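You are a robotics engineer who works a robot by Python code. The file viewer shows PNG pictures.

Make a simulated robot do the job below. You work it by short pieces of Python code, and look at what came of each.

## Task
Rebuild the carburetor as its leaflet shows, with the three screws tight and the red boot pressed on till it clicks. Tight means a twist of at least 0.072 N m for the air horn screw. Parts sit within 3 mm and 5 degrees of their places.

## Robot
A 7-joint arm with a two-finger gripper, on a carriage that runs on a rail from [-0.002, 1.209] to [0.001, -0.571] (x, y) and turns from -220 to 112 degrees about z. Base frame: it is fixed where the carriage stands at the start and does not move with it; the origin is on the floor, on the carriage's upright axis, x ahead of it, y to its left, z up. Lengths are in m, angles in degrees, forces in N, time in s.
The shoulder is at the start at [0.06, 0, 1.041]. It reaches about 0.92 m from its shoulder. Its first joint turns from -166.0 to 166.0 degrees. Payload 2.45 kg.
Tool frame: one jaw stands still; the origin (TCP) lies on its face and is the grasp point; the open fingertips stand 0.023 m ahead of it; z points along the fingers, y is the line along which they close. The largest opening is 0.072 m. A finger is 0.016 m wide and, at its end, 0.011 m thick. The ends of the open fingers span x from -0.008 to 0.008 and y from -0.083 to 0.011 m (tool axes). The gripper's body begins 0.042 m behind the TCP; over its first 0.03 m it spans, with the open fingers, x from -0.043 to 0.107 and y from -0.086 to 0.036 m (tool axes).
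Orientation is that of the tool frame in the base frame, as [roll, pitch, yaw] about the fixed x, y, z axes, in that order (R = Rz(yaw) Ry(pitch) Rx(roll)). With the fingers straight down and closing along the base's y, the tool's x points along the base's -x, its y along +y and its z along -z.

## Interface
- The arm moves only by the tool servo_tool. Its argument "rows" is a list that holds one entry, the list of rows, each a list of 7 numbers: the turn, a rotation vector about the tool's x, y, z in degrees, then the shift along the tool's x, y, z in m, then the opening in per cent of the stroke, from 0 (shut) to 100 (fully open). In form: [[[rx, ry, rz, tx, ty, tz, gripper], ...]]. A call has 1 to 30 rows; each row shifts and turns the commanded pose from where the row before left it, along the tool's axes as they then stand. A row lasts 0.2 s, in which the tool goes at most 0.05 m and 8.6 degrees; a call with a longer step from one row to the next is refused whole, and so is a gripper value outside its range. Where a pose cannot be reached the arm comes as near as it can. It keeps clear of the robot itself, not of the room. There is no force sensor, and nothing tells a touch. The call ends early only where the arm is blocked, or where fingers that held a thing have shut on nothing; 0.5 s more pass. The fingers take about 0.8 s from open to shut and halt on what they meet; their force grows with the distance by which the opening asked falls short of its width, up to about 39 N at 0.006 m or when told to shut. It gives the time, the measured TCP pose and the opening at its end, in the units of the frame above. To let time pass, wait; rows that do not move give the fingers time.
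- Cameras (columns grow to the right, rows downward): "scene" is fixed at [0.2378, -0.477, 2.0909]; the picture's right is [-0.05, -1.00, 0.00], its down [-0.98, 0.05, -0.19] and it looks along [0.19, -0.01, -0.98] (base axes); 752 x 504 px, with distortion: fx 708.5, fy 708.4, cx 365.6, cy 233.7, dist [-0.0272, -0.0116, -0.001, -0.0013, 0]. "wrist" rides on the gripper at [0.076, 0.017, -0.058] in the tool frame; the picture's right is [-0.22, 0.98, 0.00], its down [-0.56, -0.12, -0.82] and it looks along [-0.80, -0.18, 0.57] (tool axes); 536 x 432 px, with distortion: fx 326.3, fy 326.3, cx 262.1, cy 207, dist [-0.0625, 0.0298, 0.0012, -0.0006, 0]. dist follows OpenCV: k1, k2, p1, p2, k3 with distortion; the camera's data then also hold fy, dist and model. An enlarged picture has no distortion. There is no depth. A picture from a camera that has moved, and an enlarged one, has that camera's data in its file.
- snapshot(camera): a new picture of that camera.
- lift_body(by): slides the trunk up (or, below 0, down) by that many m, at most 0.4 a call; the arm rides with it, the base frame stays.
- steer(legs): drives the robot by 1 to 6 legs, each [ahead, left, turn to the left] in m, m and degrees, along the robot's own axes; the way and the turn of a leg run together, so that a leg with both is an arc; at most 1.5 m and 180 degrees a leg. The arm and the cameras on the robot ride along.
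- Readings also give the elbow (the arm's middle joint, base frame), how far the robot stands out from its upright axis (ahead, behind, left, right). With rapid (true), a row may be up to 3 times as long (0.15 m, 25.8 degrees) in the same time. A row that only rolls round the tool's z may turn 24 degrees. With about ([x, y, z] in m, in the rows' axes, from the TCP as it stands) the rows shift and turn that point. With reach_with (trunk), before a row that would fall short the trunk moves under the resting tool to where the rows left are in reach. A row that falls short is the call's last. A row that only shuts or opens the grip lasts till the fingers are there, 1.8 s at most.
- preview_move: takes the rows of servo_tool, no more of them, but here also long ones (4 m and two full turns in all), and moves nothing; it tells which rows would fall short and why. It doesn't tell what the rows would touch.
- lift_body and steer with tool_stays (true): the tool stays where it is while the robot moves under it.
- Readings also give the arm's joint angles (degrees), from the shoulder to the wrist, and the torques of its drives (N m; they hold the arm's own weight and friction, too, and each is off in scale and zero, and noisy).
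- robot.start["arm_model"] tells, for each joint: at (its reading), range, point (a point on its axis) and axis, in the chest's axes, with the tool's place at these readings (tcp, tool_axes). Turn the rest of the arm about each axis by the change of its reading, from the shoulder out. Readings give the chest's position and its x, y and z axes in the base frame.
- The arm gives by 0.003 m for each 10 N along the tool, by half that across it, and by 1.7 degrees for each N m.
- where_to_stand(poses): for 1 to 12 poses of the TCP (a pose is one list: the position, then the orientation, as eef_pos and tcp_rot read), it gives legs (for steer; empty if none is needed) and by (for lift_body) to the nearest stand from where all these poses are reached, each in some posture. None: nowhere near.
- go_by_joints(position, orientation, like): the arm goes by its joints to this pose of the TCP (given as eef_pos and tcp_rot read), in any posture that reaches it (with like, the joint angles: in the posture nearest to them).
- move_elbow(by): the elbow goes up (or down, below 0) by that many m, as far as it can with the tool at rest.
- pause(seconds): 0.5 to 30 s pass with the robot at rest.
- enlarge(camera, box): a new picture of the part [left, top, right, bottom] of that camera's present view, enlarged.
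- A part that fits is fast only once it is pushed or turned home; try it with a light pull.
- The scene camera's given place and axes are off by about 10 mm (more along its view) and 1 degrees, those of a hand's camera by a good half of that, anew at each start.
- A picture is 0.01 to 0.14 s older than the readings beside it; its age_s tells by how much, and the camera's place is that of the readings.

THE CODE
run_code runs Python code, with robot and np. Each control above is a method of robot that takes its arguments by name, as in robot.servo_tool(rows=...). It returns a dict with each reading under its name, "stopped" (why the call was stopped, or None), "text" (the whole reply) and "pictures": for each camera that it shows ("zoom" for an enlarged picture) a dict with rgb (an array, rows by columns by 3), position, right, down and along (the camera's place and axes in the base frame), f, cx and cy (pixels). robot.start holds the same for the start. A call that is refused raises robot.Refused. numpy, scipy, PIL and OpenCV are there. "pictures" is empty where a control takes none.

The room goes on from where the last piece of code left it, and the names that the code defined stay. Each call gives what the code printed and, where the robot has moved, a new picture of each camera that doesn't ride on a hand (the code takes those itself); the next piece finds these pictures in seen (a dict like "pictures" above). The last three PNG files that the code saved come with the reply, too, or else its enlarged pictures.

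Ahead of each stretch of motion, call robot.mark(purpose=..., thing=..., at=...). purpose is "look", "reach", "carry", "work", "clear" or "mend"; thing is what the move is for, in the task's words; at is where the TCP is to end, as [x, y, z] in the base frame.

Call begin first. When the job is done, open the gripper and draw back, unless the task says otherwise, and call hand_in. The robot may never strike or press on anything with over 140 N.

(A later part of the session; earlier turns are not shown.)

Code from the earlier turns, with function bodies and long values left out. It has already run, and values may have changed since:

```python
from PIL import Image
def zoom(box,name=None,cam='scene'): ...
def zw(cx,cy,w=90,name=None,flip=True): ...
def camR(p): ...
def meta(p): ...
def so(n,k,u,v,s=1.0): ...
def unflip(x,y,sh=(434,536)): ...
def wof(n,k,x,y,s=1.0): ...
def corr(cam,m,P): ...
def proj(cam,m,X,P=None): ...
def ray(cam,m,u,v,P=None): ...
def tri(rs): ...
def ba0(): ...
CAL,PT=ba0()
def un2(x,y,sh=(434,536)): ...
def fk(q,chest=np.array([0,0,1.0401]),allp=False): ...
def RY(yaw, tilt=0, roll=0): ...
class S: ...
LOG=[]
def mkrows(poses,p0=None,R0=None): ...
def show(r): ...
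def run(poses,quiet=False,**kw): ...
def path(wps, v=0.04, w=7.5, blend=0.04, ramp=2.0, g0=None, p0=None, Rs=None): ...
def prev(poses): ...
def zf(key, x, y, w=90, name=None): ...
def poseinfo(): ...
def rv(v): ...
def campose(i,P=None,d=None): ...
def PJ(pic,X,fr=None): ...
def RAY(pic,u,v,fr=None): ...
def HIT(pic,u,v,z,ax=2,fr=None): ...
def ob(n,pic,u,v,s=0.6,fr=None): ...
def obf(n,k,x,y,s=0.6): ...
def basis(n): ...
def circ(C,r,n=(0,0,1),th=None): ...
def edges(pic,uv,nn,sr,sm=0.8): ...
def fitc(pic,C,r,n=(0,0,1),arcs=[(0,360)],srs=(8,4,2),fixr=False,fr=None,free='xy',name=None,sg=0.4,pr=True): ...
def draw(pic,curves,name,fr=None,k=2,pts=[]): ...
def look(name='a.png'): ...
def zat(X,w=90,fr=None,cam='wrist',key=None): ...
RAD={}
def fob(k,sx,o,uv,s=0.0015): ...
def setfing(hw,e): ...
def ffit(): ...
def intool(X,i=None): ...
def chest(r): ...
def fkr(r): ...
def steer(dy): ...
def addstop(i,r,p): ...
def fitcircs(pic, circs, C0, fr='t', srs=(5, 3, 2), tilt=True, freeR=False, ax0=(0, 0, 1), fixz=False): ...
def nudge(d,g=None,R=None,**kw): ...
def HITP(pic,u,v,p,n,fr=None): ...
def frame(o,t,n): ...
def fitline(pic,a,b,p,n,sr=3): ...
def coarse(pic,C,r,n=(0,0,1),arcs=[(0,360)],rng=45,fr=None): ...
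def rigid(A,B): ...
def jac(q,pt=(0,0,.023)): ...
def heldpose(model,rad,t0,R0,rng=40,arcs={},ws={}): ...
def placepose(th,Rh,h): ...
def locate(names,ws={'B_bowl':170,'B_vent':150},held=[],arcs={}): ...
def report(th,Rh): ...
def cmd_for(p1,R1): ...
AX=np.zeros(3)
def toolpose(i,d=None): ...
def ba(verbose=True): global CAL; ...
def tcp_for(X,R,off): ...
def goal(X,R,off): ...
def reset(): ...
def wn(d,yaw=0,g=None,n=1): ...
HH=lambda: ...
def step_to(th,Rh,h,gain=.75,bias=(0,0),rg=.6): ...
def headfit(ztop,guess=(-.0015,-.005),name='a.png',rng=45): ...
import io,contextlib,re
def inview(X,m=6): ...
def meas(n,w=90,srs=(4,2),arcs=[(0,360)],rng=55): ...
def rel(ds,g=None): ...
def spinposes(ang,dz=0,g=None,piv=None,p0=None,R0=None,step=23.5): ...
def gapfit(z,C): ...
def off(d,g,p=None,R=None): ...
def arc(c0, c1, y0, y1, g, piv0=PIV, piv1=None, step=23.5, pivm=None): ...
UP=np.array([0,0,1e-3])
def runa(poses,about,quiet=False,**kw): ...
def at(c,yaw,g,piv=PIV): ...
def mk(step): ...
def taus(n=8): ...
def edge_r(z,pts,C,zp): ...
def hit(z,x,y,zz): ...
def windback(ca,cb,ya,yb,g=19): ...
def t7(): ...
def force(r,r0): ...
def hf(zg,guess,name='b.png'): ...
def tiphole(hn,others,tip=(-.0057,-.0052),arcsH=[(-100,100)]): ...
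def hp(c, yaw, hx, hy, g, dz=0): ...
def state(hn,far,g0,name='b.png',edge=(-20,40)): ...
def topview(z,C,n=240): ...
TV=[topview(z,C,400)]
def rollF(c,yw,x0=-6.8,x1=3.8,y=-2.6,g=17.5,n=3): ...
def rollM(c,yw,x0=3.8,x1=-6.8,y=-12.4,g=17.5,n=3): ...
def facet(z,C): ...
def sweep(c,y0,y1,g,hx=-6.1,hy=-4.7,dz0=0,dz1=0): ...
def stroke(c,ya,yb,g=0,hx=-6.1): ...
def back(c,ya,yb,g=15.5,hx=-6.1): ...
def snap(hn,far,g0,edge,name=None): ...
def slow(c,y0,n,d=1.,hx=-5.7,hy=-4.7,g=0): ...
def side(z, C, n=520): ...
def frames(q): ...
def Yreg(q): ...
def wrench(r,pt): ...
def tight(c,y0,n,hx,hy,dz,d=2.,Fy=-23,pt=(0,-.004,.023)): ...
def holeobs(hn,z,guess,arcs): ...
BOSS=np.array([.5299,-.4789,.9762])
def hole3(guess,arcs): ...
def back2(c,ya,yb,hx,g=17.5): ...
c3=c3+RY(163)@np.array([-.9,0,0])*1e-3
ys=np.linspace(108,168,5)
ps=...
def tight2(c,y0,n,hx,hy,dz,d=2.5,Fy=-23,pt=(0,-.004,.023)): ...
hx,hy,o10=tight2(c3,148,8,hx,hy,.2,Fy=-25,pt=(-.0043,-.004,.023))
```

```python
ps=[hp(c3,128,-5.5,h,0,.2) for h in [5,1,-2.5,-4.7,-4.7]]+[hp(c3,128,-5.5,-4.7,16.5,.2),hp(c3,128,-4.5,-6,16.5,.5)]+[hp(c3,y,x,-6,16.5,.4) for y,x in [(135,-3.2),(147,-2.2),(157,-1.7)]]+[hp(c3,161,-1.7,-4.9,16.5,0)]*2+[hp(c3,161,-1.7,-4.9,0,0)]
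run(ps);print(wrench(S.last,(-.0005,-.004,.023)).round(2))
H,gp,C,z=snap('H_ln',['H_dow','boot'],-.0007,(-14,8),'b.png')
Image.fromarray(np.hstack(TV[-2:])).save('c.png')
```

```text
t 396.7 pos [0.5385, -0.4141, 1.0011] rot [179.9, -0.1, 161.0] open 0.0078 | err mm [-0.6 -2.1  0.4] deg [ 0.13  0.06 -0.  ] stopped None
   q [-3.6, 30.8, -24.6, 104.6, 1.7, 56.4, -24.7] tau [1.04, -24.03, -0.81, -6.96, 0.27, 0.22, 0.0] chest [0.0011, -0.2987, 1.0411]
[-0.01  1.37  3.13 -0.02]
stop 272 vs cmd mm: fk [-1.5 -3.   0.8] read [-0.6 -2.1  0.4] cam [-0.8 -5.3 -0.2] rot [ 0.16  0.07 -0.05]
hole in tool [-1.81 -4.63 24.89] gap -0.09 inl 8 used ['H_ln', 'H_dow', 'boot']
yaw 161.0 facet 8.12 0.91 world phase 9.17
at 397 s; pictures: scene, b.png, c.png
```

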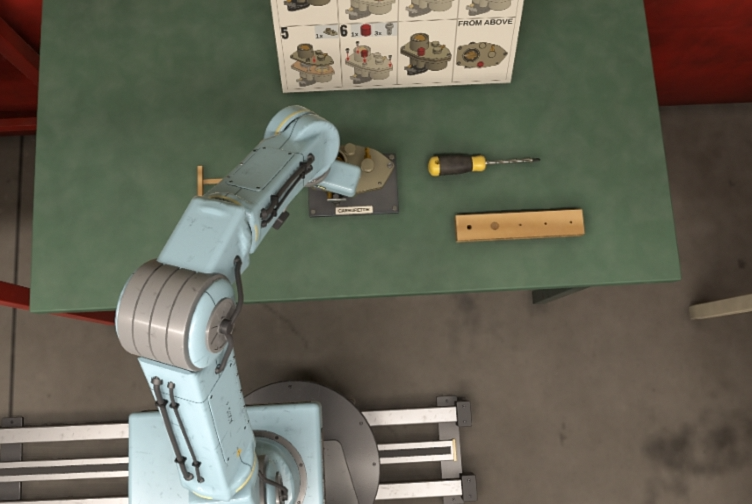

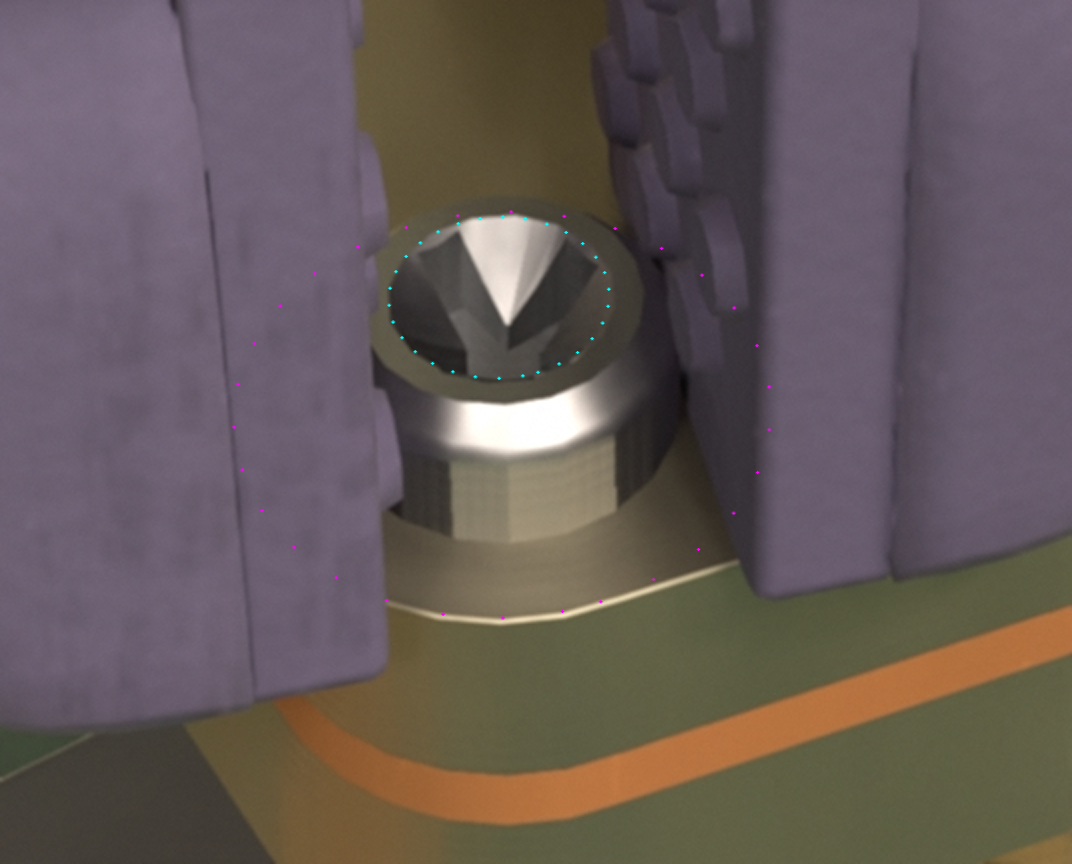

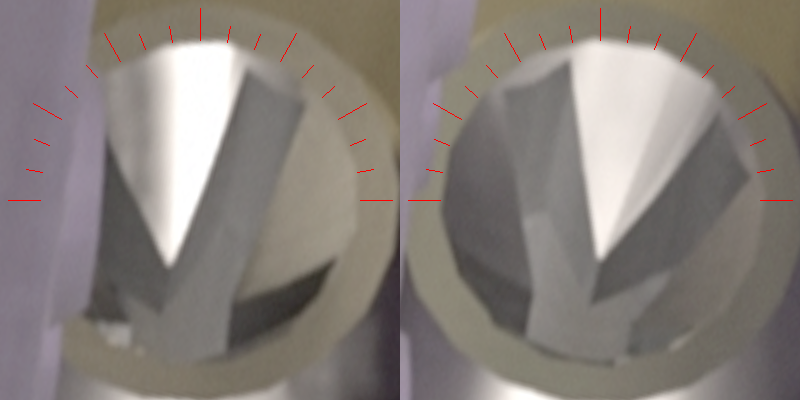

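```python
run([hp(c3,y,-2,h,0,.7) for y,h in [(161,-1),(160.5,3),(160,7),(159.5,10)]],quiet=True);print(wrench(S.last,(-.0003,-.004,.023)).round(2))
hx,hy,o11=tight2(c3,159.5,9,-1.8,10.6,.7,Fy=-25,pt=(-.0003,-.004,.023))
print([l[2]['joint torques'][6] for l in LOG[-9:]],np.diff([l[2]['time'] for l in LOG[-10:]]).round(1))
H,gp,C,z=snap('H_ln',['H_dow','boot','S2'],-.0004,(-25,25),'b.png')
Image.fromarray(np.hstack(TV[-2:])).save('c.png')
```

```text
[  3.12 -20.44   2.69   0.17]
[[157.8   155.4   152.8   150.6   148.2   145.6   142.9   140.6   137.8  ]
 [  4.102   2.539   1.547   2.735   1.225   1.578   2.894   1.313   1.076]
 [-22.784 -24.071 -22.868 -24.996 -24.784 -24.004 -26.267 -25.867 -25.003]
 [  3.443   3.68    6.862   6.592   4.149   2.555   3.216   6.212   3.497]
 [  0.024   0.013   0.088   0.021   0.062   0.045   0.041   0.039   0.03 ]
 [ -1.8    -1.185  -0.804  -0.572  -0.162   0.      0.      0.      0.   ]
 [ 10.6    11.     11.     11.     11.     11.     11.     10.747  10.573]]
[0.11, 0.09, 0.16, 0.1, 0.14, 0.12, 0.12, 0.11, 0.1] [0.4 0.5 0.6 0.4 0.5 0.5 0.7 0.4 0.4]
stop 282 vs cmd mm: fk [ 6.  10.2  1. ] read [ 6.4 10.7 -0.7] cam [6.7 9.2 1.4] rot [ 1.3  -0.84  0.77]
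hole in tool [-2.78 -4.37 25.79] gap 0.06 inl 17 used ['H_ln', 'H_dow', 'boot', 'S2']
yaw 137.8 facet 6.0 0.83 world phase 12.23
at 402 s; pictures: scene, b.png, c.png
```

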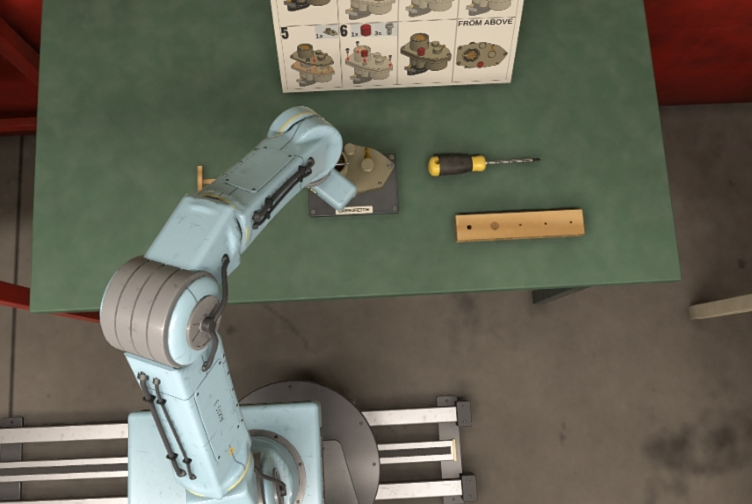

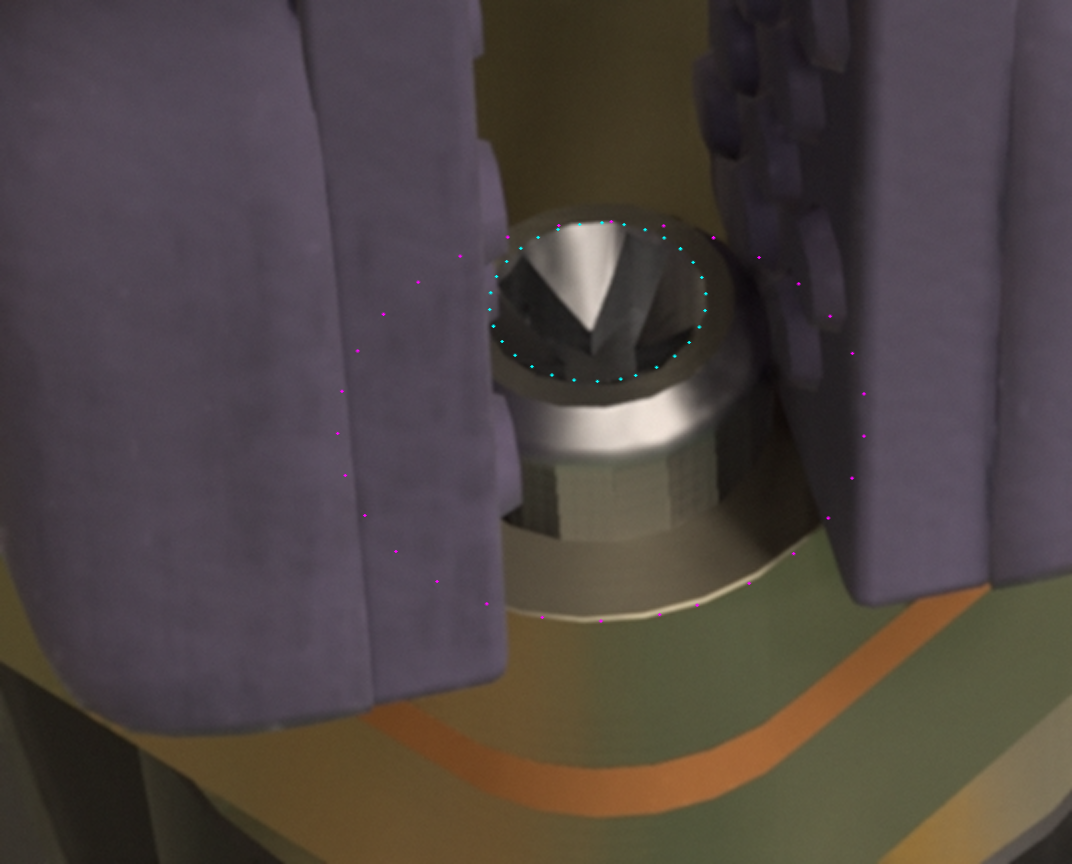

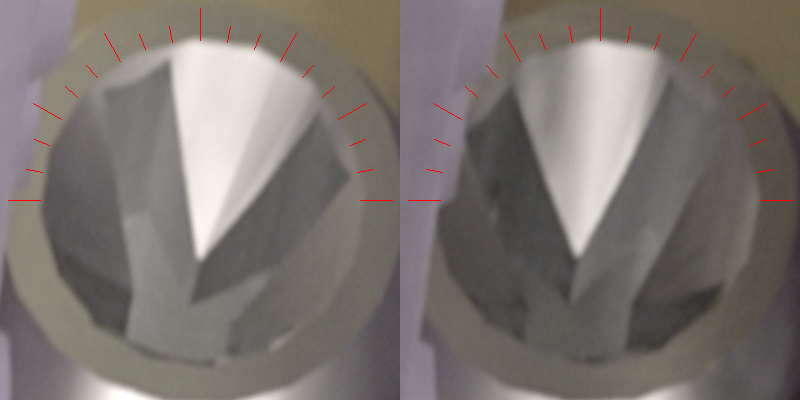

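```python
def mz(i,x):
    r=LOG[i-1][2];w=wrench(r,((x+1.5)*1e-3,-.0037,.023));return r['joint torques'][6]-.01-((x+1.5)*1e-3*w[1]+.0037*w[0])
for nm,a,b,x0,x1 in [('s2 run',121,129,-5.2,-5.2),('s2 slipA',135,147,-6.3,-6.7),('s2 slipB',148,156,-6.7,-7),('s2 pk',157,161,-7,-7.1),('s2 side1',165,172,-1.1,-1),('s2 side2',173,182,-1,-2.2),('s2 side3',183,189,-2.2,-3.1),('s1 a',194,199,-1.4,-2),('s1 b',200,207,-2,-2.8),('s3 a',240,251,-3.6,-5.3),('s3 b',254,263,-5.6,-6),('s3 c',264,271,-6,-7.1),('s3 d',274,282,-1.8,-2.8)]:
    xs=np.linspace(x0,x1,b-a+1);m=np.array([mz(i,x) for i,x in zip(range(a,b+1),xs)]);raw=np.array([LOG[i-1][2]['joint torques'][6] for i in range(a,b+1)])
    print(nm,'raw',raw.mean().round(3),'Mz',m.mean().round(3),m.round(2))
print(jac(S.last['joint angles'],np.array([0,0,.023]))[:,6].round(4))
```

```text
s2 run raw -0.006 Mz 0.005 [-0.   -0.01 -0.03  0.01  0.03 -0.03  0.02 -0.01  0.06]
s2 slipA raw 0.029 Mz 0.029 [0.01 0.01 0.05 0.01 0.05 0.03 0.02 0.03 0.03 0.05 0.04 0.01 0.03]
s2 slipB raw 0.034 Mz 0.035 [0.04 0.05 0.07 0.03 0.03 0.01 0.02 0.06 0.02]
s2 pk raw 0.084 Mz 0.087 [0.12 0.09 0.1  0.06 0.06]
s2 side1 raw 0.065 Mz 0.064 [0.16 0.04 0.   0.01 0.03 0.05 0.12 0.09]
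s2 side2 raw 0.121 Mz 0.117 [0.15 0.12 0.12 0.1  0.11 0.13 0.13 0.13 0.1  0.09]
s2 side3 raw 0.093 Mz 0.077 [0.11 0.08 0.1  0.1  0.06 0.04 0.06]
s1 a raw 0.065 Mz 0.055 [0.   0.07 0.03 0.04 0.11 0.07]
s1 b raw 0.144 Mz 0.125 [0.11 0.15 0.13 0.09 0.13 0.15 0.15 0.1 ]
s3 a raw 0.146 Mz 0.053 [ 0.11  0.07  0.07 -0.03  0.07  0.06  0.05  0.05  0.04  0.08  0.05  0.02]
s3 b raw 0.188 Mz 0.082 [0.01 0.06 0.09 0.09 0.05 0.06 0.1  0.09 0.11 0.15]
s3 c raw 0.179 Mz 0.036 [0.06 0.05 0.05 0.06 0.01 0.03 0.01 0.  ]
s3 d raw 0.117 Mz 0.079 [0.08 0.06 0.13 0.06 0.11 0.08 0.07 0.06 0.05]
[ 0.      0.      0.      0.0157  0.024  -0.9996]
at 402 s; pictures: none, as the robot has not moved
```

```python
robot.mark(purpose='clear',thing='third screw',at=[float(v) for v in hp(c3,137,-3,-6.5,19,8)[0]])
run([hp(c3,137,x,h,0,.6) for x,h in [(-.6,6),(-1.3,2),(-2,-2),(-2.4,-4.7),(-2.4,-4.7)]]+[hp(c3,137,-2.4,-4.7,22,.6),hp(c3,137,-2.6,-6.2,22,2),hp(c3,137,-3.5,-6.8,26,8)])
H,gp,C,z=snap('H_ln',['H_dow','boot','S2'],-.0004,(-25,25),'b.png')
PT['S3']=PT['H_ln']+[0,0,.0038];RAD['S3']=RAD['S1']
BO=np.array([-.0015,-.0118,.0105]);Rg=RY(90);ph=tcp_for(PT['boot']+[0,0,.022],Rg,BO)+[0,.002,-.001]
ps=path([(S.p+[.004,.025,.012],RY(128),34),(ph+[-.005,0,.085],RY(91),36),(ph,Rg,36)],w=8.3,blend=.04)
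ps.append(ps[-1]);print(len(ps),ph);prev(ps)
for p_,R_,g_ in ps: print(np.round(p_+R_@[0,-.012,.025],3),np.round(p_+R_@[-.043,-.086,-.042],3))
```

```text
t 404.7 pos [0.5394, -0.4116, 1.0094] rot [-179.8, -0.1, 137.1] open 0.0183 | err mm [-1.2 -1.3  0.7] deg [-0.08  0.21  0.1 ] stopped None
   q [-9.7, 31.8, -32.7, 103.9, 5.4, 59.4, -5.4] tau [1.6, -25.87, -2.01, -7.08, 0.11, 0.06, 0.02] chest [0.0001, -0.2988, 1.0399]
stop 283 vs cmd mm: fk [-2.7 -1.4 -0.5] read [-1.2 -1.3  0.7] cam [-1.3 -2.5  2.3] rot [-0.11  0.19  0.04]
hole in tool [-3.93 -7.07 32.64] gap 0.04 inl 17 used ['H_ln', 'boot', 'S2']
yaw 137.0 facet 3.75 0.91 world phase 10.71
11 [ 0.671  -0.3486  0.9098]
every row is in reach
[ 0.533 -0.411  0.987] [ 0.51  -0.494  1.054]
[ 0.537 -0.397  0.993] [ 0.506 -0.477  1.06 ]
[ 0.557 -0.385  0.991] [ 0.516 -0.46   1.058]
[ 0.582 -0.375  0.985] [ 0.531 -0.444  1.052]
[ 0.608 -0.366  0.98 ] [ 0.548 -0.427  1.047]
[ 0.633 -0.356  0.974] [ 0.565 -0.408  1.041]
[ 0.651 -0.35   0.956] [ 0.577 -0.394  1.023]
[ 0.657 -0.349  0.923] [ 0.583 -0.392  0.99 ]
[ 0.658 -0.349  0.898] [ 0.584 -0.392  0.965]
[ 0.659 -0.349  0.885] [ 0.585 -0.392  0.952]
[ 0.659 -0.349  0.885] [ 0.585 -0.392  0.952]
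at 405 s; pictures: scene, b.png
```

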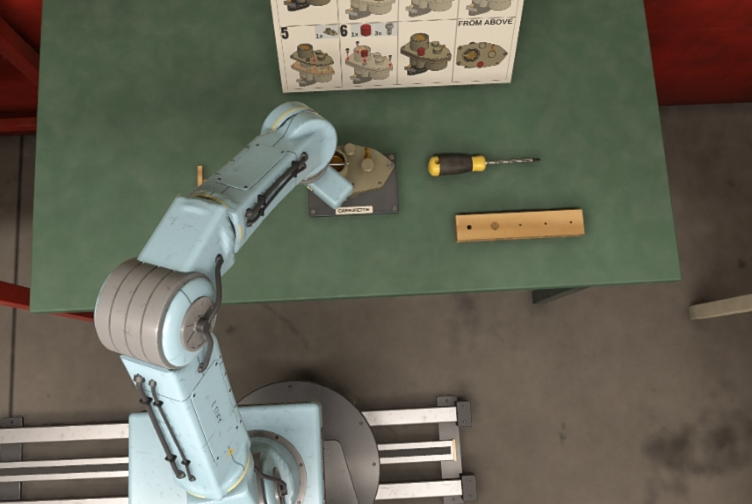

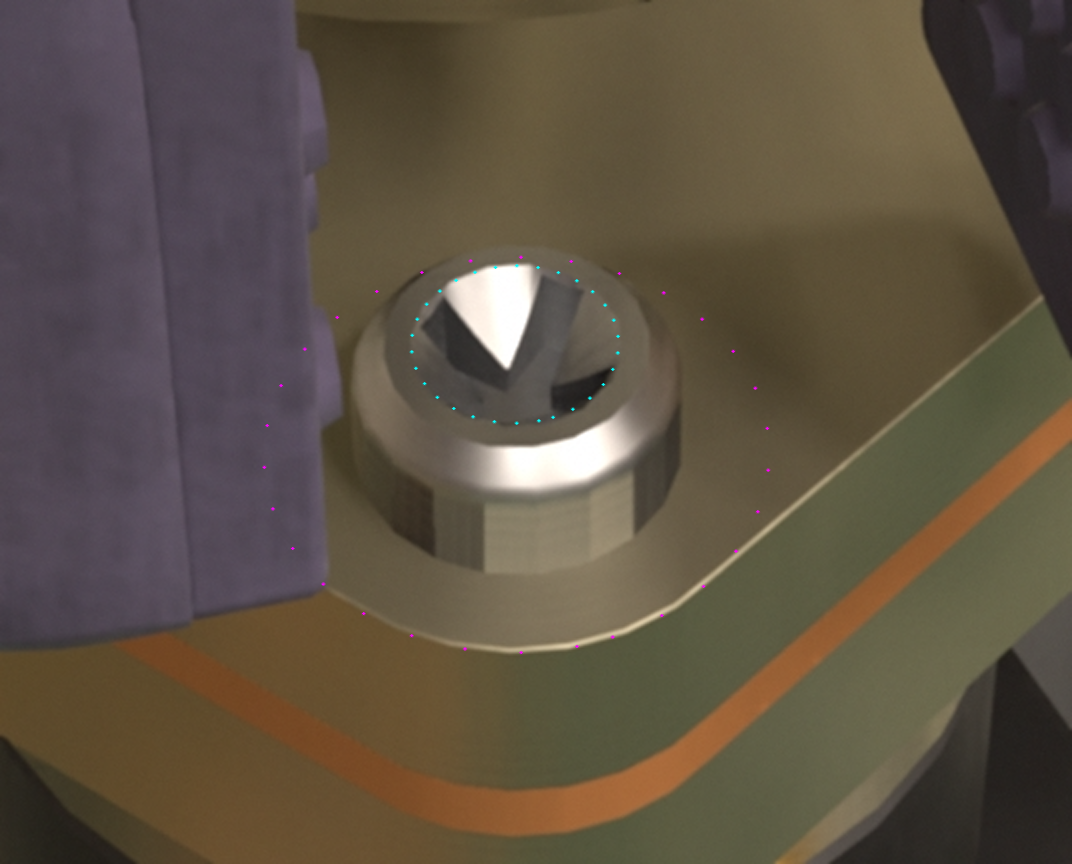

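```python
robot.mark(purpose='reach',thing='red boot',at=[float(v) for v in ph-[0,0,.022]])
run(ps);look('a.png');locate(['boot'],ws={'boot':120})
X=intool(PT['boot']);print(X*1e3)
z=zat(X+[0,0,.008],130,'t');Cb,rb=fitc(z,X,.006,srs=(4,2),fr='t');draw(z,[circ(Cb,rb)[::3],circ(Cb+[0,0,.0195],.009)[::3],circ(Cb+[0,0,.003],.009)[::3]],'b.png','t')
```

```text
t 407.4 pos [0.6689, -0.353, 0.9096] rot [180.0, -0.2, 90.2] open 0.0262 | err mm [-2.1 -4.4 -0.2] deg [0.2 0.  0.2] stopped None
   q [-16.1, 56.7, -40.0, 79.8, 21.0, 68.0, 39.3] tau [1.47, -34.99, -3.44, -6.11, 0.27, 0.03, -0.04] chest [0.0001, -0.2988, 1.0404]
stop 284 vs cmd mm: fk [-4.1 -3.8 -0.3] read [-2.1 -4.4 -0.2] cam [-4.2 -4.9  0.5] rot [ 0.2  -0.    0.15]
boot [ 659.24 -349.49  878.29] D 11.96 inl 82 / 120 med 0.15
located: true-cmd mm [-1.51 -2.62  0.34] deg [ 0.2  -0.    0.15] res [ 0.7 -0.8  0.5 -0.  -0.   0.   0.   0. ]
[ 0.5123 -9.5757 31.8451]
 [ 0.51 -9.59 31.85] D 12.04 inl 89 / 120 med 0.18
at 407 s; pictures: scene, a.png, b.png
```

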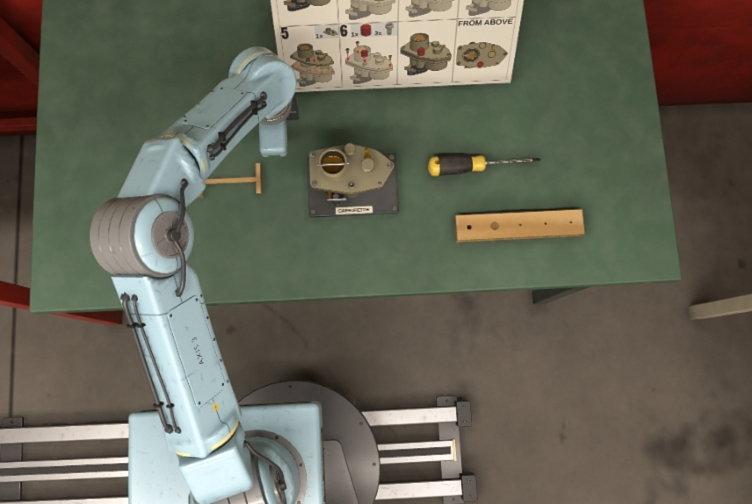

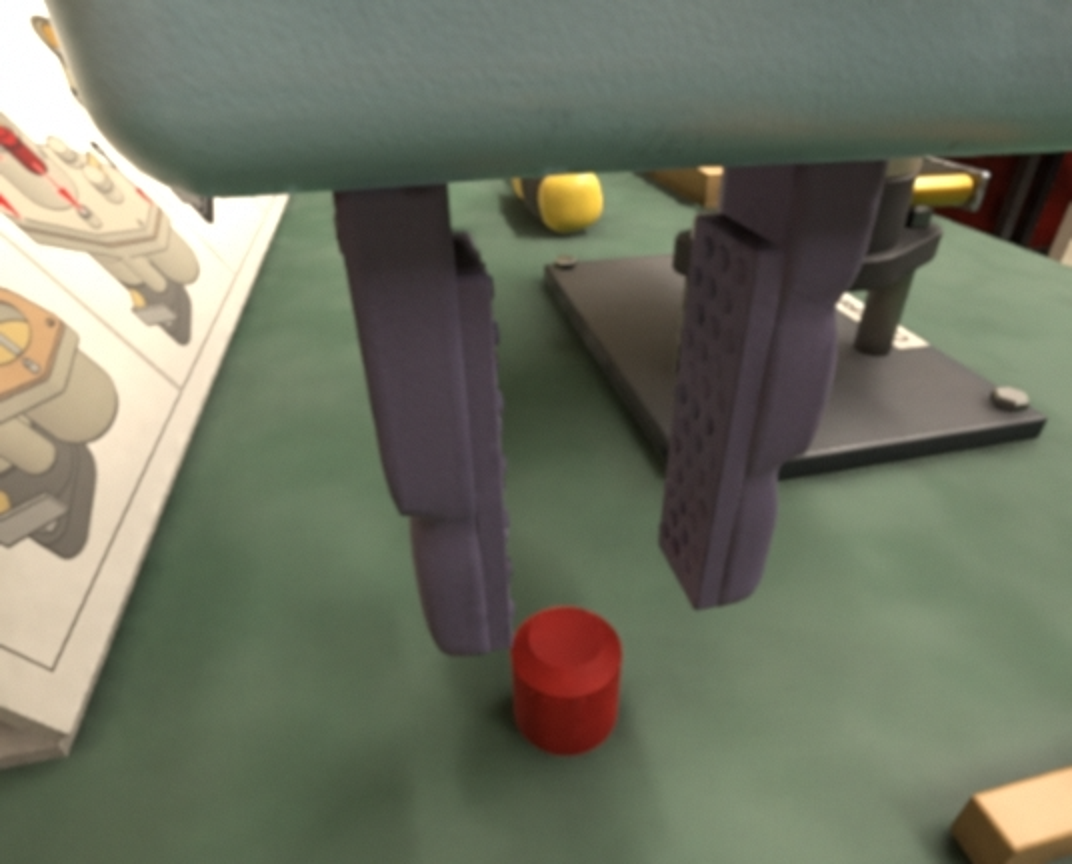

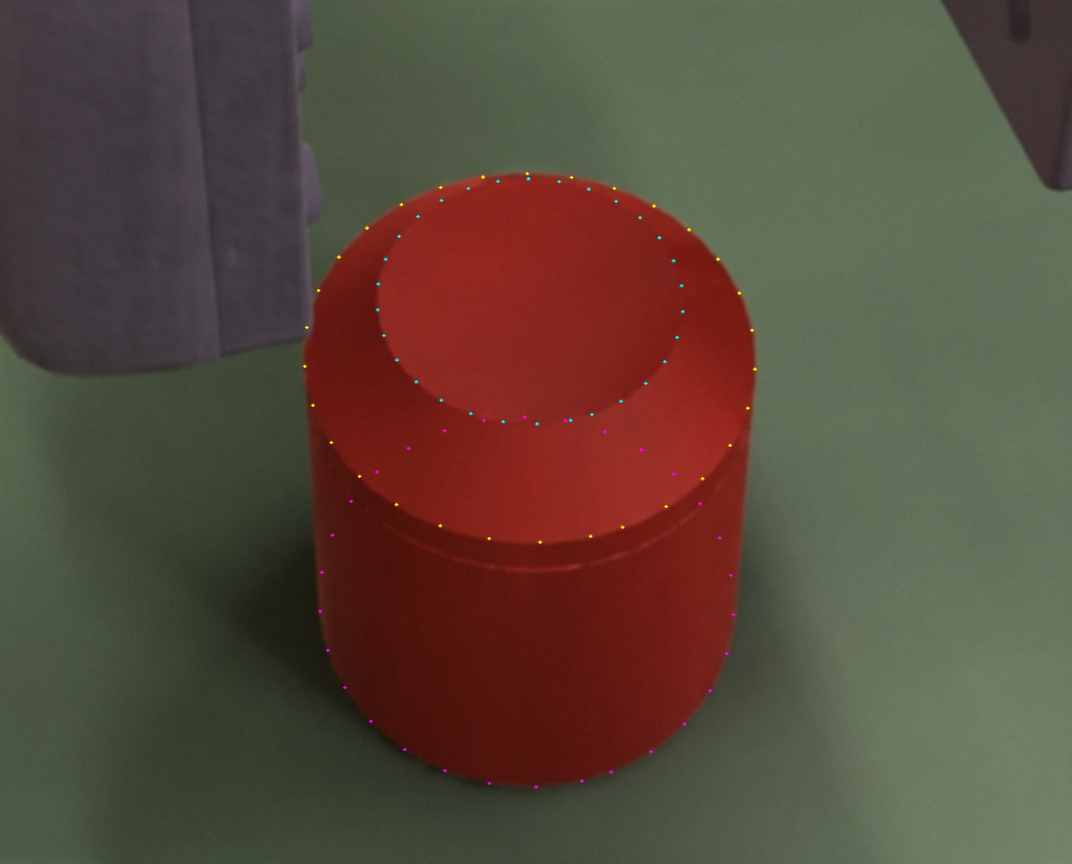

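```python
p0,R=S.p.copy(),S.R
run([(p0+R@np.array(d)*1e-3,R,g) for d,g in [([1.7,2,3],36),([2,2.2,11],36),([2,2.1,18],36),([2,1.0,22],36),([2,1.0,22],36),([2,1.0,22],0)]])
look(None)
def bootfit(X,name='b.png'):
    z=zat(X+[0,0,.010],140,'t');Cb=coarse(z,X,.006,rng=40,fr='t');Cb,rb=fitc(z,Cb,.006,srs=(4,2),fr='t');c_,_=campose('t');A=c_+(Cb-c_)*.00602/rb
    B,_=fitc(z,A+[0,0,.0195],.009,arcs=[(-60,70)],srs=(5,3,2),fr='t',fixr=True)
    print('top',np.round(A*1e3,2),'bottom',np.round(B*1e3,2))
    draw(z,[circ(A,.006)[::3],circ(B,.009)[::3],circ(A+[0,0,.003],.009)[::3]],name,'t');return A,B,z
A,B,z=bootfit(np.array([-.0015,-.0095,.010]))
```

```text
t 409.2 pos [0.6701, -0.3492, 0.8881] rot [179.9, -0.2, 90.2] open 0.0168 | err mm [-1.9 -2.6  0.3] deg [ 0.2 -0.1  0.2] stopped None
   q [-16.0, 58.7, -39.1, 79.6, 22.7, 65.9, 39.8] tau [1.84, -34.58, -3.6, -6.3, 0.15, 0.09, 0.03] chest [0.0002, -0.2988, 1.0404]
stop 285 vs cmd mm: fk [-2.6 -1.6 -0.3] read [-1.9 -2.6  0.3] cam [-1.9 -3.3  0.5] rot [ 0.17 -0.04  0.17]
 [-4.28 -9.61 10.  ] D 12.26 inl 107 / 120 med 0.18
 [-2.99 -9.3  28.39] D 18.0 inl 42 / 44 med 0.22
top [-3.   -9.28  8.89] bottom [-2.99 -9.3  28.39]
at 409 s; pictures: scene, b.png
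```

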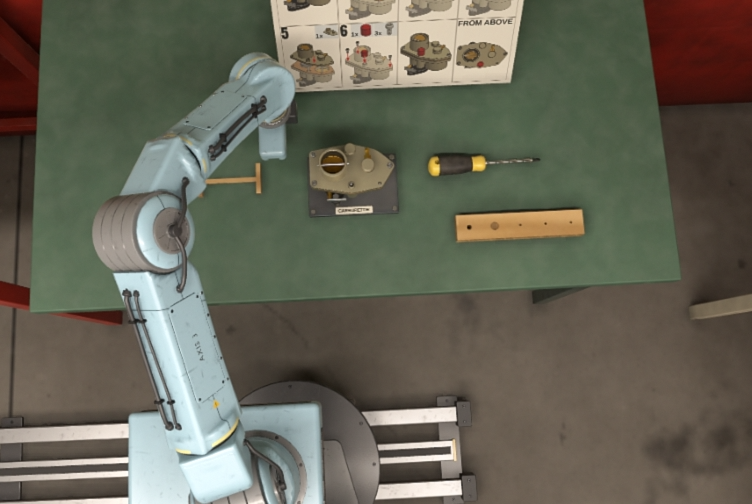

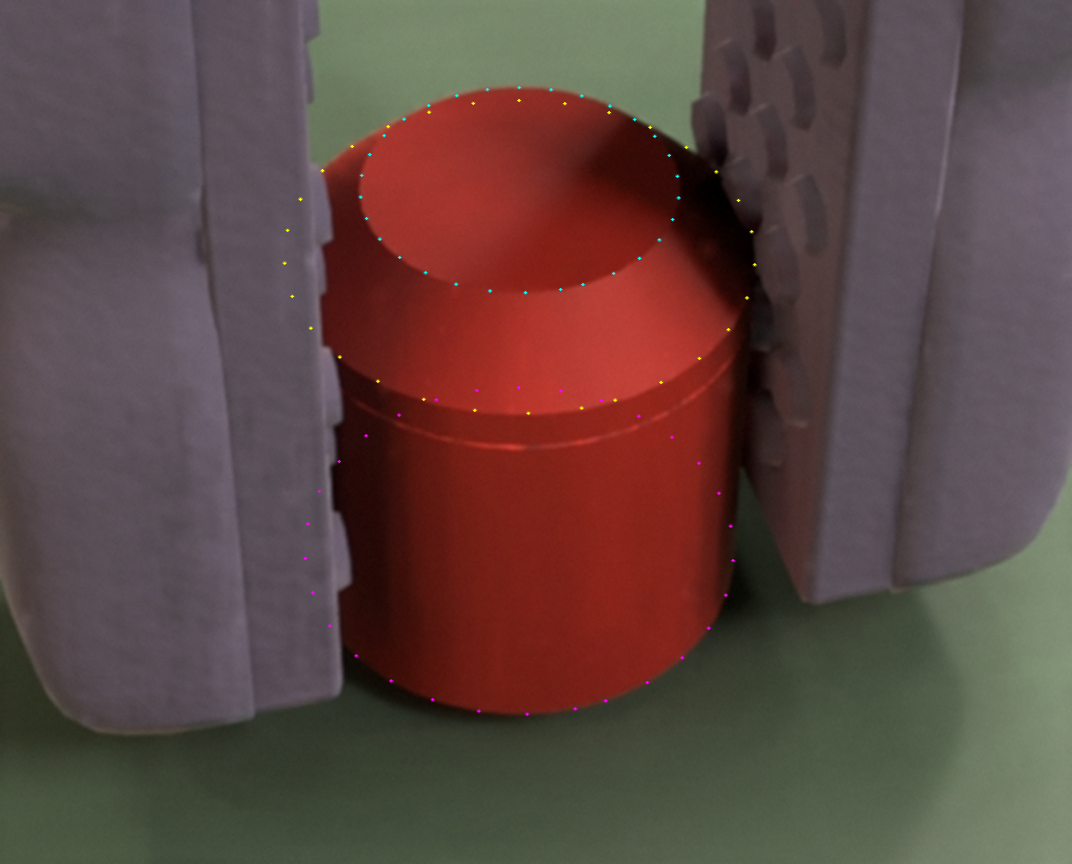

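```python
BB=B.copy();R1=RY(215);ph=tcp_for(BOSS+[0,0,.018],R1,BB)+[0,.0015,-.0005]
ps=path([(S.p+[0,0,.095],RY(92),0),(np.array([.635,-.375,1.062]),RY(122),0),(ph+[-.004,-.004,.042],RY(208),0),(ph,R1,0)],w=8.3,blend=.03)
ps.append(ps[-1]);print(len(ps),ph);prev(ps)
ok=True
for p,R,g in ps:
    t=p+R@(BB+AX);d=np.linalg.norm(t[:2]-PT['B_vent'][:2]);print(np.round(t,4),round(d*1e3,1),round(np.degrees(np.arctan2(R[1,0],R[0,0]))%360))
```

```text
21 [ 0.5237 -0.4712  1.0221]
every row is in reach
[ 0.6634 -0.3482  0.8723] 145.2 90
[ 0.6634 -0.3482  0.8981] 145.1 91
[ 0.6631 -0.3486  0.9362] 144.6 92
[ 0.6581 -0.3533  0.9656] 137.7 96
[ 0.6488 -0.3619  0.9871] 125.1 104
[ 0.6394 -0.3706  1.0083] 112.4 112
[ 0.6302 -0.3794  1.0272] 99.6 120
[ 0.6205 -0.3891  1.0338] 85.9 128
[ 0.6107 -0.3992  1.034 ] 71.9 137
[ 0.601  -0.4091  1.0342] 58.0 145
[ 0.5914 -0.4189  1.0344] 44.2 153
[ 0.5818 -0.4286  1.0345] 30.6 161
[ 0.5723 -0.4381  1.0347] 17.2 169
[ 0.5628 -0.4474  1.0349] 4.0 177
[ 0.5532 -0.4565  1.0351] 9.5 185
[ 0.5436 -0.4655  1.0353] 22.6 193
[ 0.5339 -0.4743  1.0355] 35.6 201
[ 0.5269 -0.4805  1.0284] 45.0 209
[ 0.5284 -0.4788  1.0065] 42.8 213
[ 0.5299 -0.4774  0.9937] 40.7 215
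[ 0.5299 -0.4774  0.9937] 40.7 215
at 409 s; pictures: scene
```

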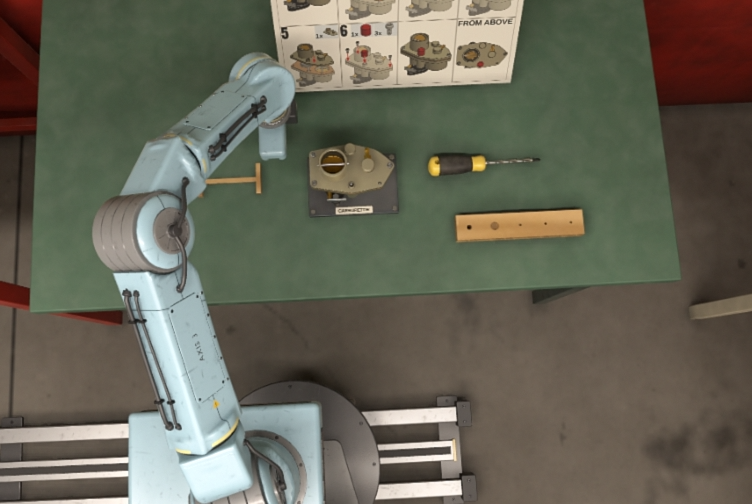

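```python
robot.mark(purpose='carry',thing='red boot',at=[float(v) for v in ph-[0,0,.018]])
run(ps);look('a.png');locate(['H_dow','S3','S1'])
A,B,z=bootfit(A,'c.png')
def bossview():
    X=intool(BOSS);z=zat(np.array([-.003,-.009,.030]),140,'t');draw(z,[circ(B,.009)[::3],circ(X,.006)[::3],circ(X-[0,0,.0065],.0036)[::3]],'b.png','t');print('boss',np.round(X*1e3,2),'boss-boot',np.round((X-B)*1e3,2));return X
X=bossview()
```

```text
t 413.8 pos [0.5236, -0.473, 1.0208] rot [179.8, 0.0, -145.2] open 0.0168 | err mm [-0.1 -1.8 -1.3] deg [ 0.16  0.11 -0.2 ] stopped None
   q [12.3, 28.0, -12.3, 102.5, -8.2, 59.0, -78.2] tau [1.95, -25.89, -0.62, -7.91, 0.26, -0.15, 0.03] chest [0.0002, -0.2988, 1.0404]
stop 286 vs cmd mm: fk [-2.  -2.6 -0.3] read [-0.1 -1.8 -1.3] cam [-1.5 -3.   1. ] rot [ 0.2   0.12 -0.22]
H_dow [ 531.23 -524.79  976.24] D 5.72 inl 116 / 120 med 0.24
S3 [ 536.41 -419.02  980.  ] D 5.75 inl 102 / 120 med 0.24
S1 [ 560.42 -542.81  980.1 ] D 5.74 inl 90 / 120 med 0.19
located: true-cmd mm [-2.5  -2.39  0.01] deg [ 0.18  0.2  -0.12] res [ 0.3 -0.1  0.2 -0.2  0.9  1.1 -0.4  2.3  0.7 -0.7 -0.2 -2. ]
 [-3.03 -9.27  8.89] D 12.07 inl 113 / 120 med 0.23
 [-2.91 -9.19 28.23] D 18.0 inl 42 / 44 med 0.21
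top [-2.85 -9.22  8.73] bottom [-2.91 -9.19 28.23]
boss [-4.13 -9.49 45.85] boss-boot [-1.23 -0.3  17.62]
at 414 s; pictures: scene, a.png, c.png, b.png
```

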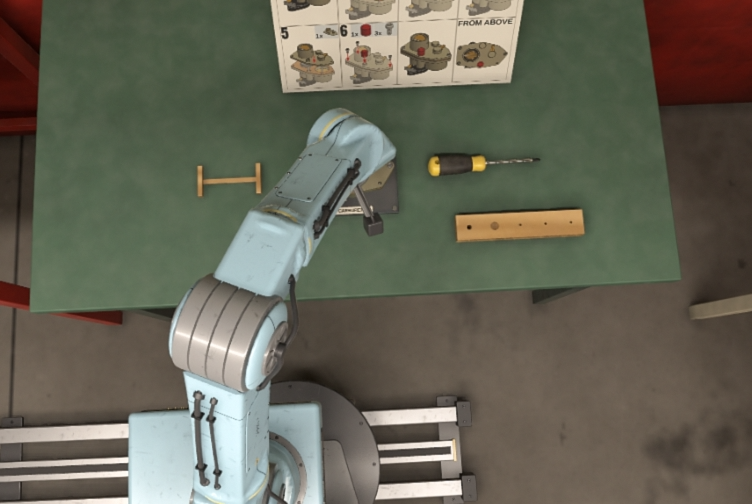

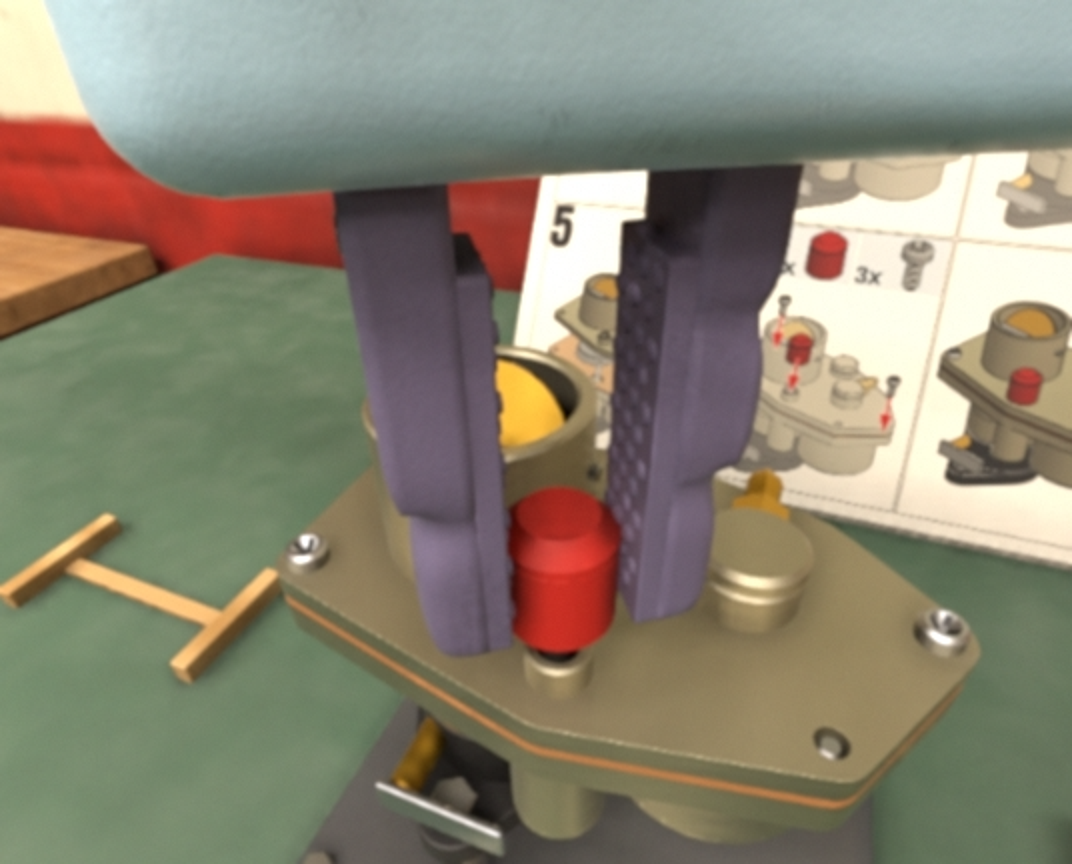

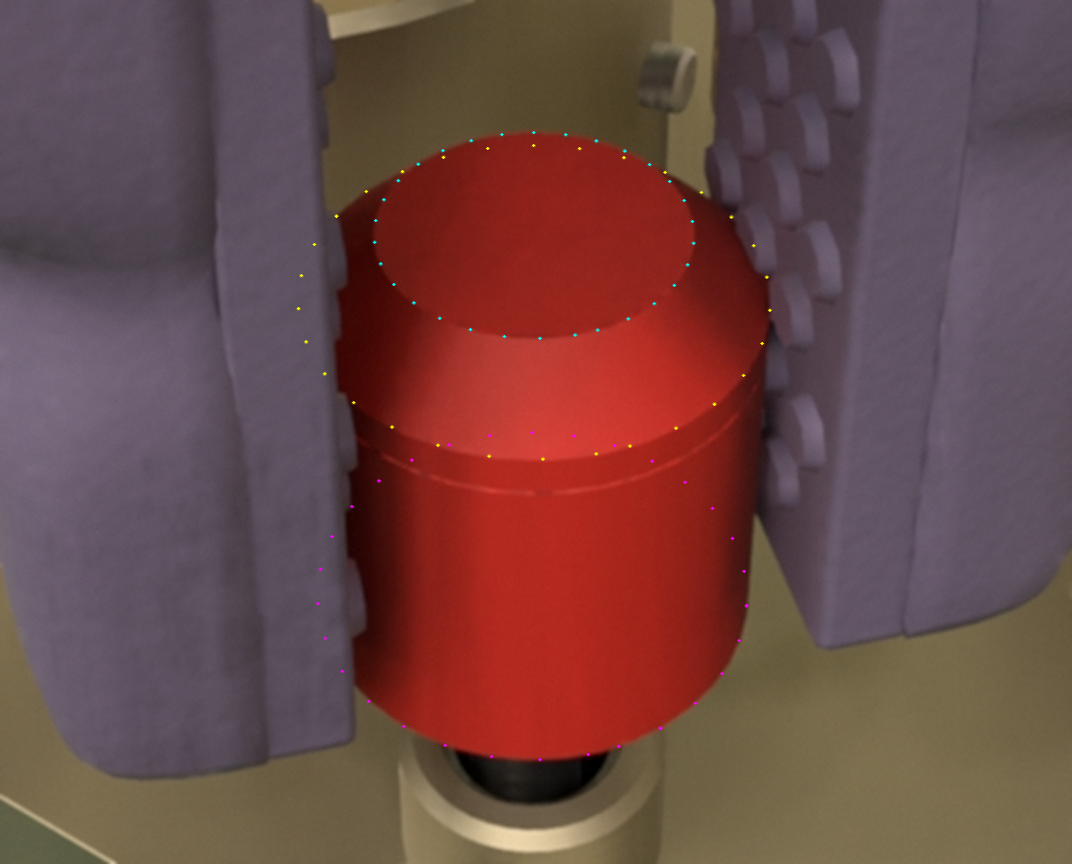

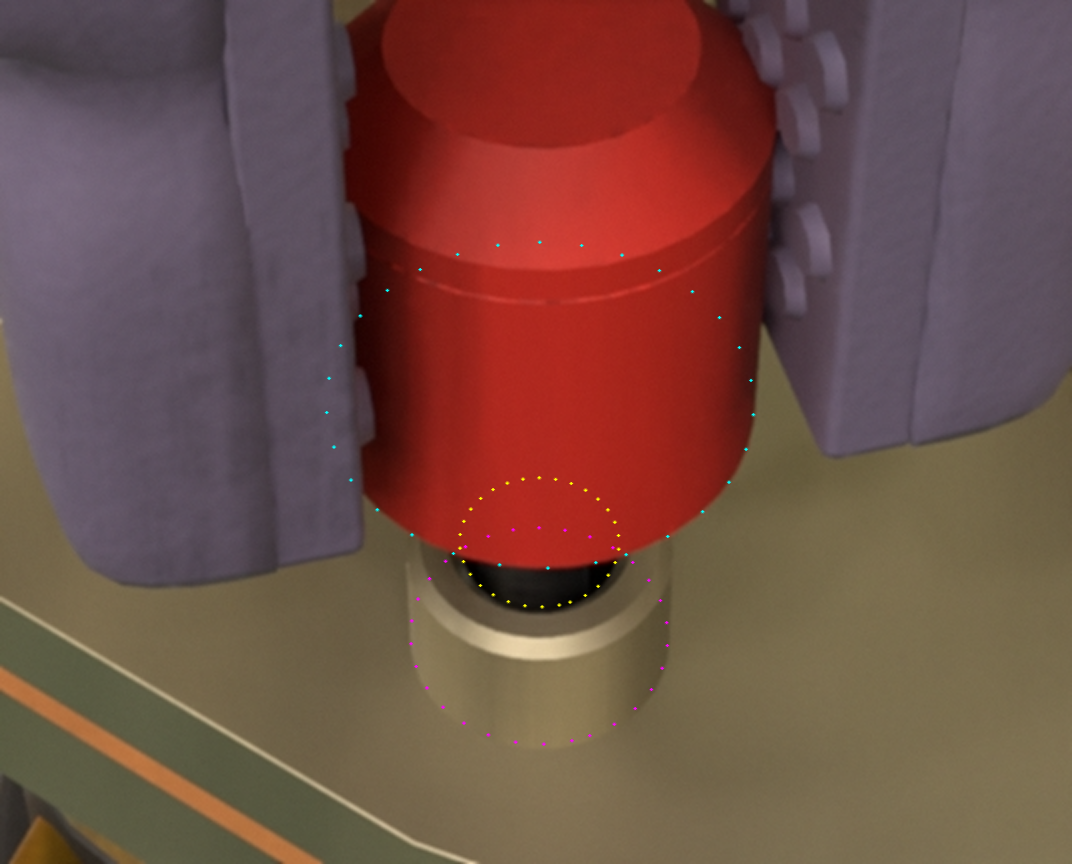

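```python
rel([[-.9,-.25,2],[-.9,-.25,6.5],[-.9,-.25,10],[-.9,-.25,10]]);look(None);locate(['H_dow','S3']);X=bossview();print(wrench(S.last,(-.0015,-.0085,.028)).round(2))
```

```text
t 415.0 pos [0.5251, -0.4719, 1.0116] rot [179.8, 0.0, -145.3] open 0.0168 | err mm [ 0.5 -1.  -0.5] deg [ 0.16  0.11 -0.3 ] stopped None
   q [12.3, 28.9, -12.0, 102.9, -7.5, 57.5, -77.7] tau [1.7, -27.21, -0.68, -7.42, 0.15, -0.09, 0.06] chest [0.0002, -0.2987, 1.0404]
stop 287 vs cmd mm: fk [-1.  -1.1 -0.1] read [ 0.5 -1.  -0.5] cam [ 0.2 -2.4 -0.3] rot [ 0.2   0.15 -0.3 ]
H_dow [ 531.45 -523.78  976.24] D 5.71 inl 117 / 120 med 0.24
S3 [ 536.68 -418.02  980.  ] D 5.75 inl 102 / 120 med 0.25
located: true-cmd mm [-1.99 -2.31  0.1 ] deg [ 0.1   0.15 -0.19] res [ 0.  -1.   0.3 -1.2 -0.   1.4 -0.2  0.4  0.2 -0.5]
boss [-2.77 -8.9  35.96] boss-boot [0.13 0.28 7.73]
[ 0.22  0.15 -0.64  0.03]
at 415 s; pictures: scene, b.png
```

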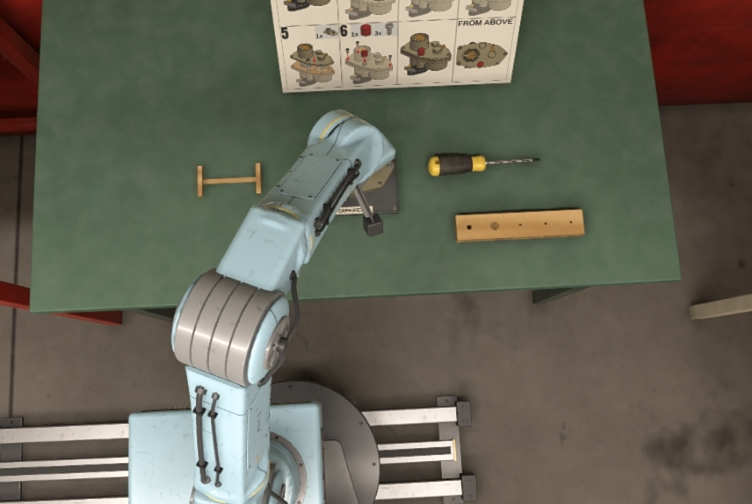

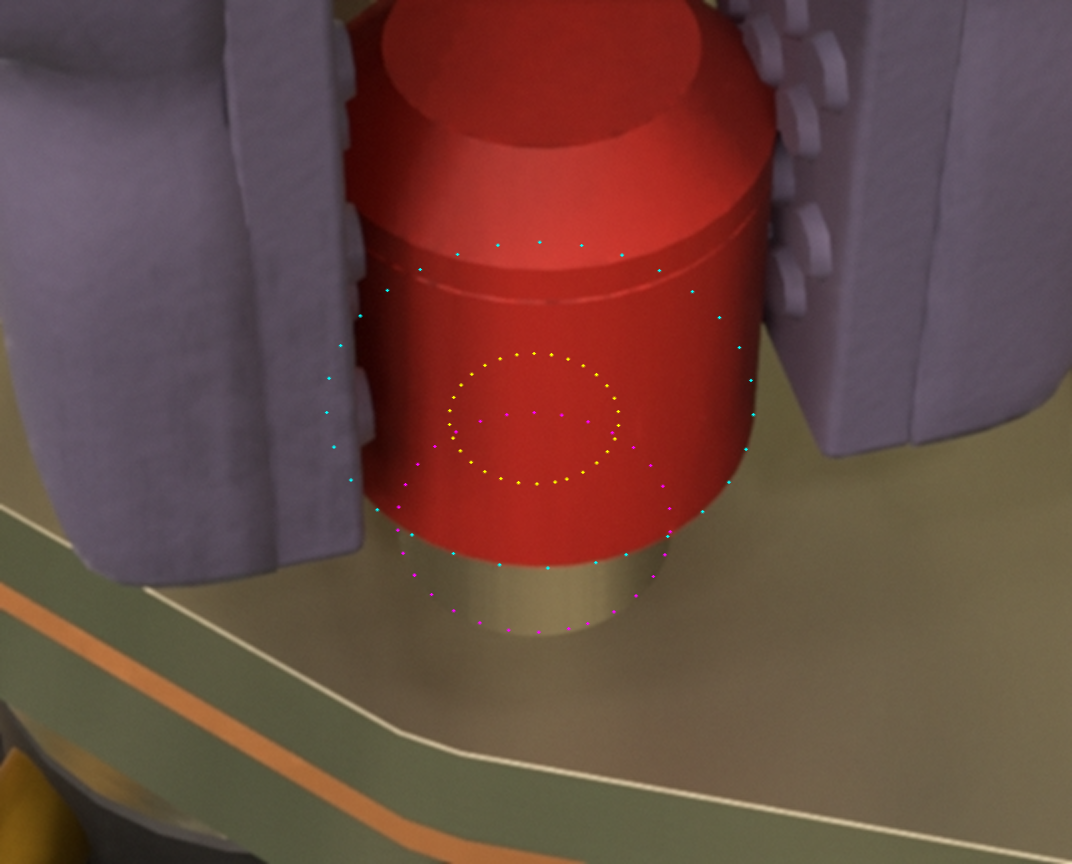

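```python
robot.mark(purpose='work',thing='red boot',at=[float(v) for v in S.p-[0,0,.0077]])
pB=S.p+S.R@np.array([.15,.2,0])*1e-3;RB=S.R.copy()
def press(ds,name='b.png'):
    global A,B
    run([(pB-d*UP,RB,0) for d in ds],quiet=True);w=wrench(S.last,(-.0015,-.0085,.028))
    with contextlib.redirect_stdout(io.StringIO()):
        look(None);locate(['H_dow','S3']);A,B,z=bootfit(A,'c.png');X=bossview()
    print(ds[-1],'F',w.round(1),'boot top',(A*1e3).round(2),'bottom',(B*1e3).round(2),'boss-boot',((X-B)*1e3).round(2));return w,X
for ds in [[2,4.5,4.5],[8,8],[11,11]]:
    w,X=press(ds)
    if w[2]>12: break
```

```text
4.5 F [ 0.9 -0.4  0.9 -0. ] boot top [-2.86 -9.21  8.74] bottom [-2.91 -9.2  28.24] boss-boot [-0.55 -0.02  3.19]
8 F [2.3 1.5 2.9 0. ] boot top [-2.97 -9.22  8.81] bottom [-2.96 -9.27 28.31] boss-boot [0.12 0.06 0.47]
11 F [ 2.9 -0.7 11.5 -0. ] boot top [-3.08 -9.25  8.86] bottom [-3.02 -9.26 28.36] boss-boot [0.18 0.08 0.4 ]
at 417 s; pictures: scene, c.png, b.png
```

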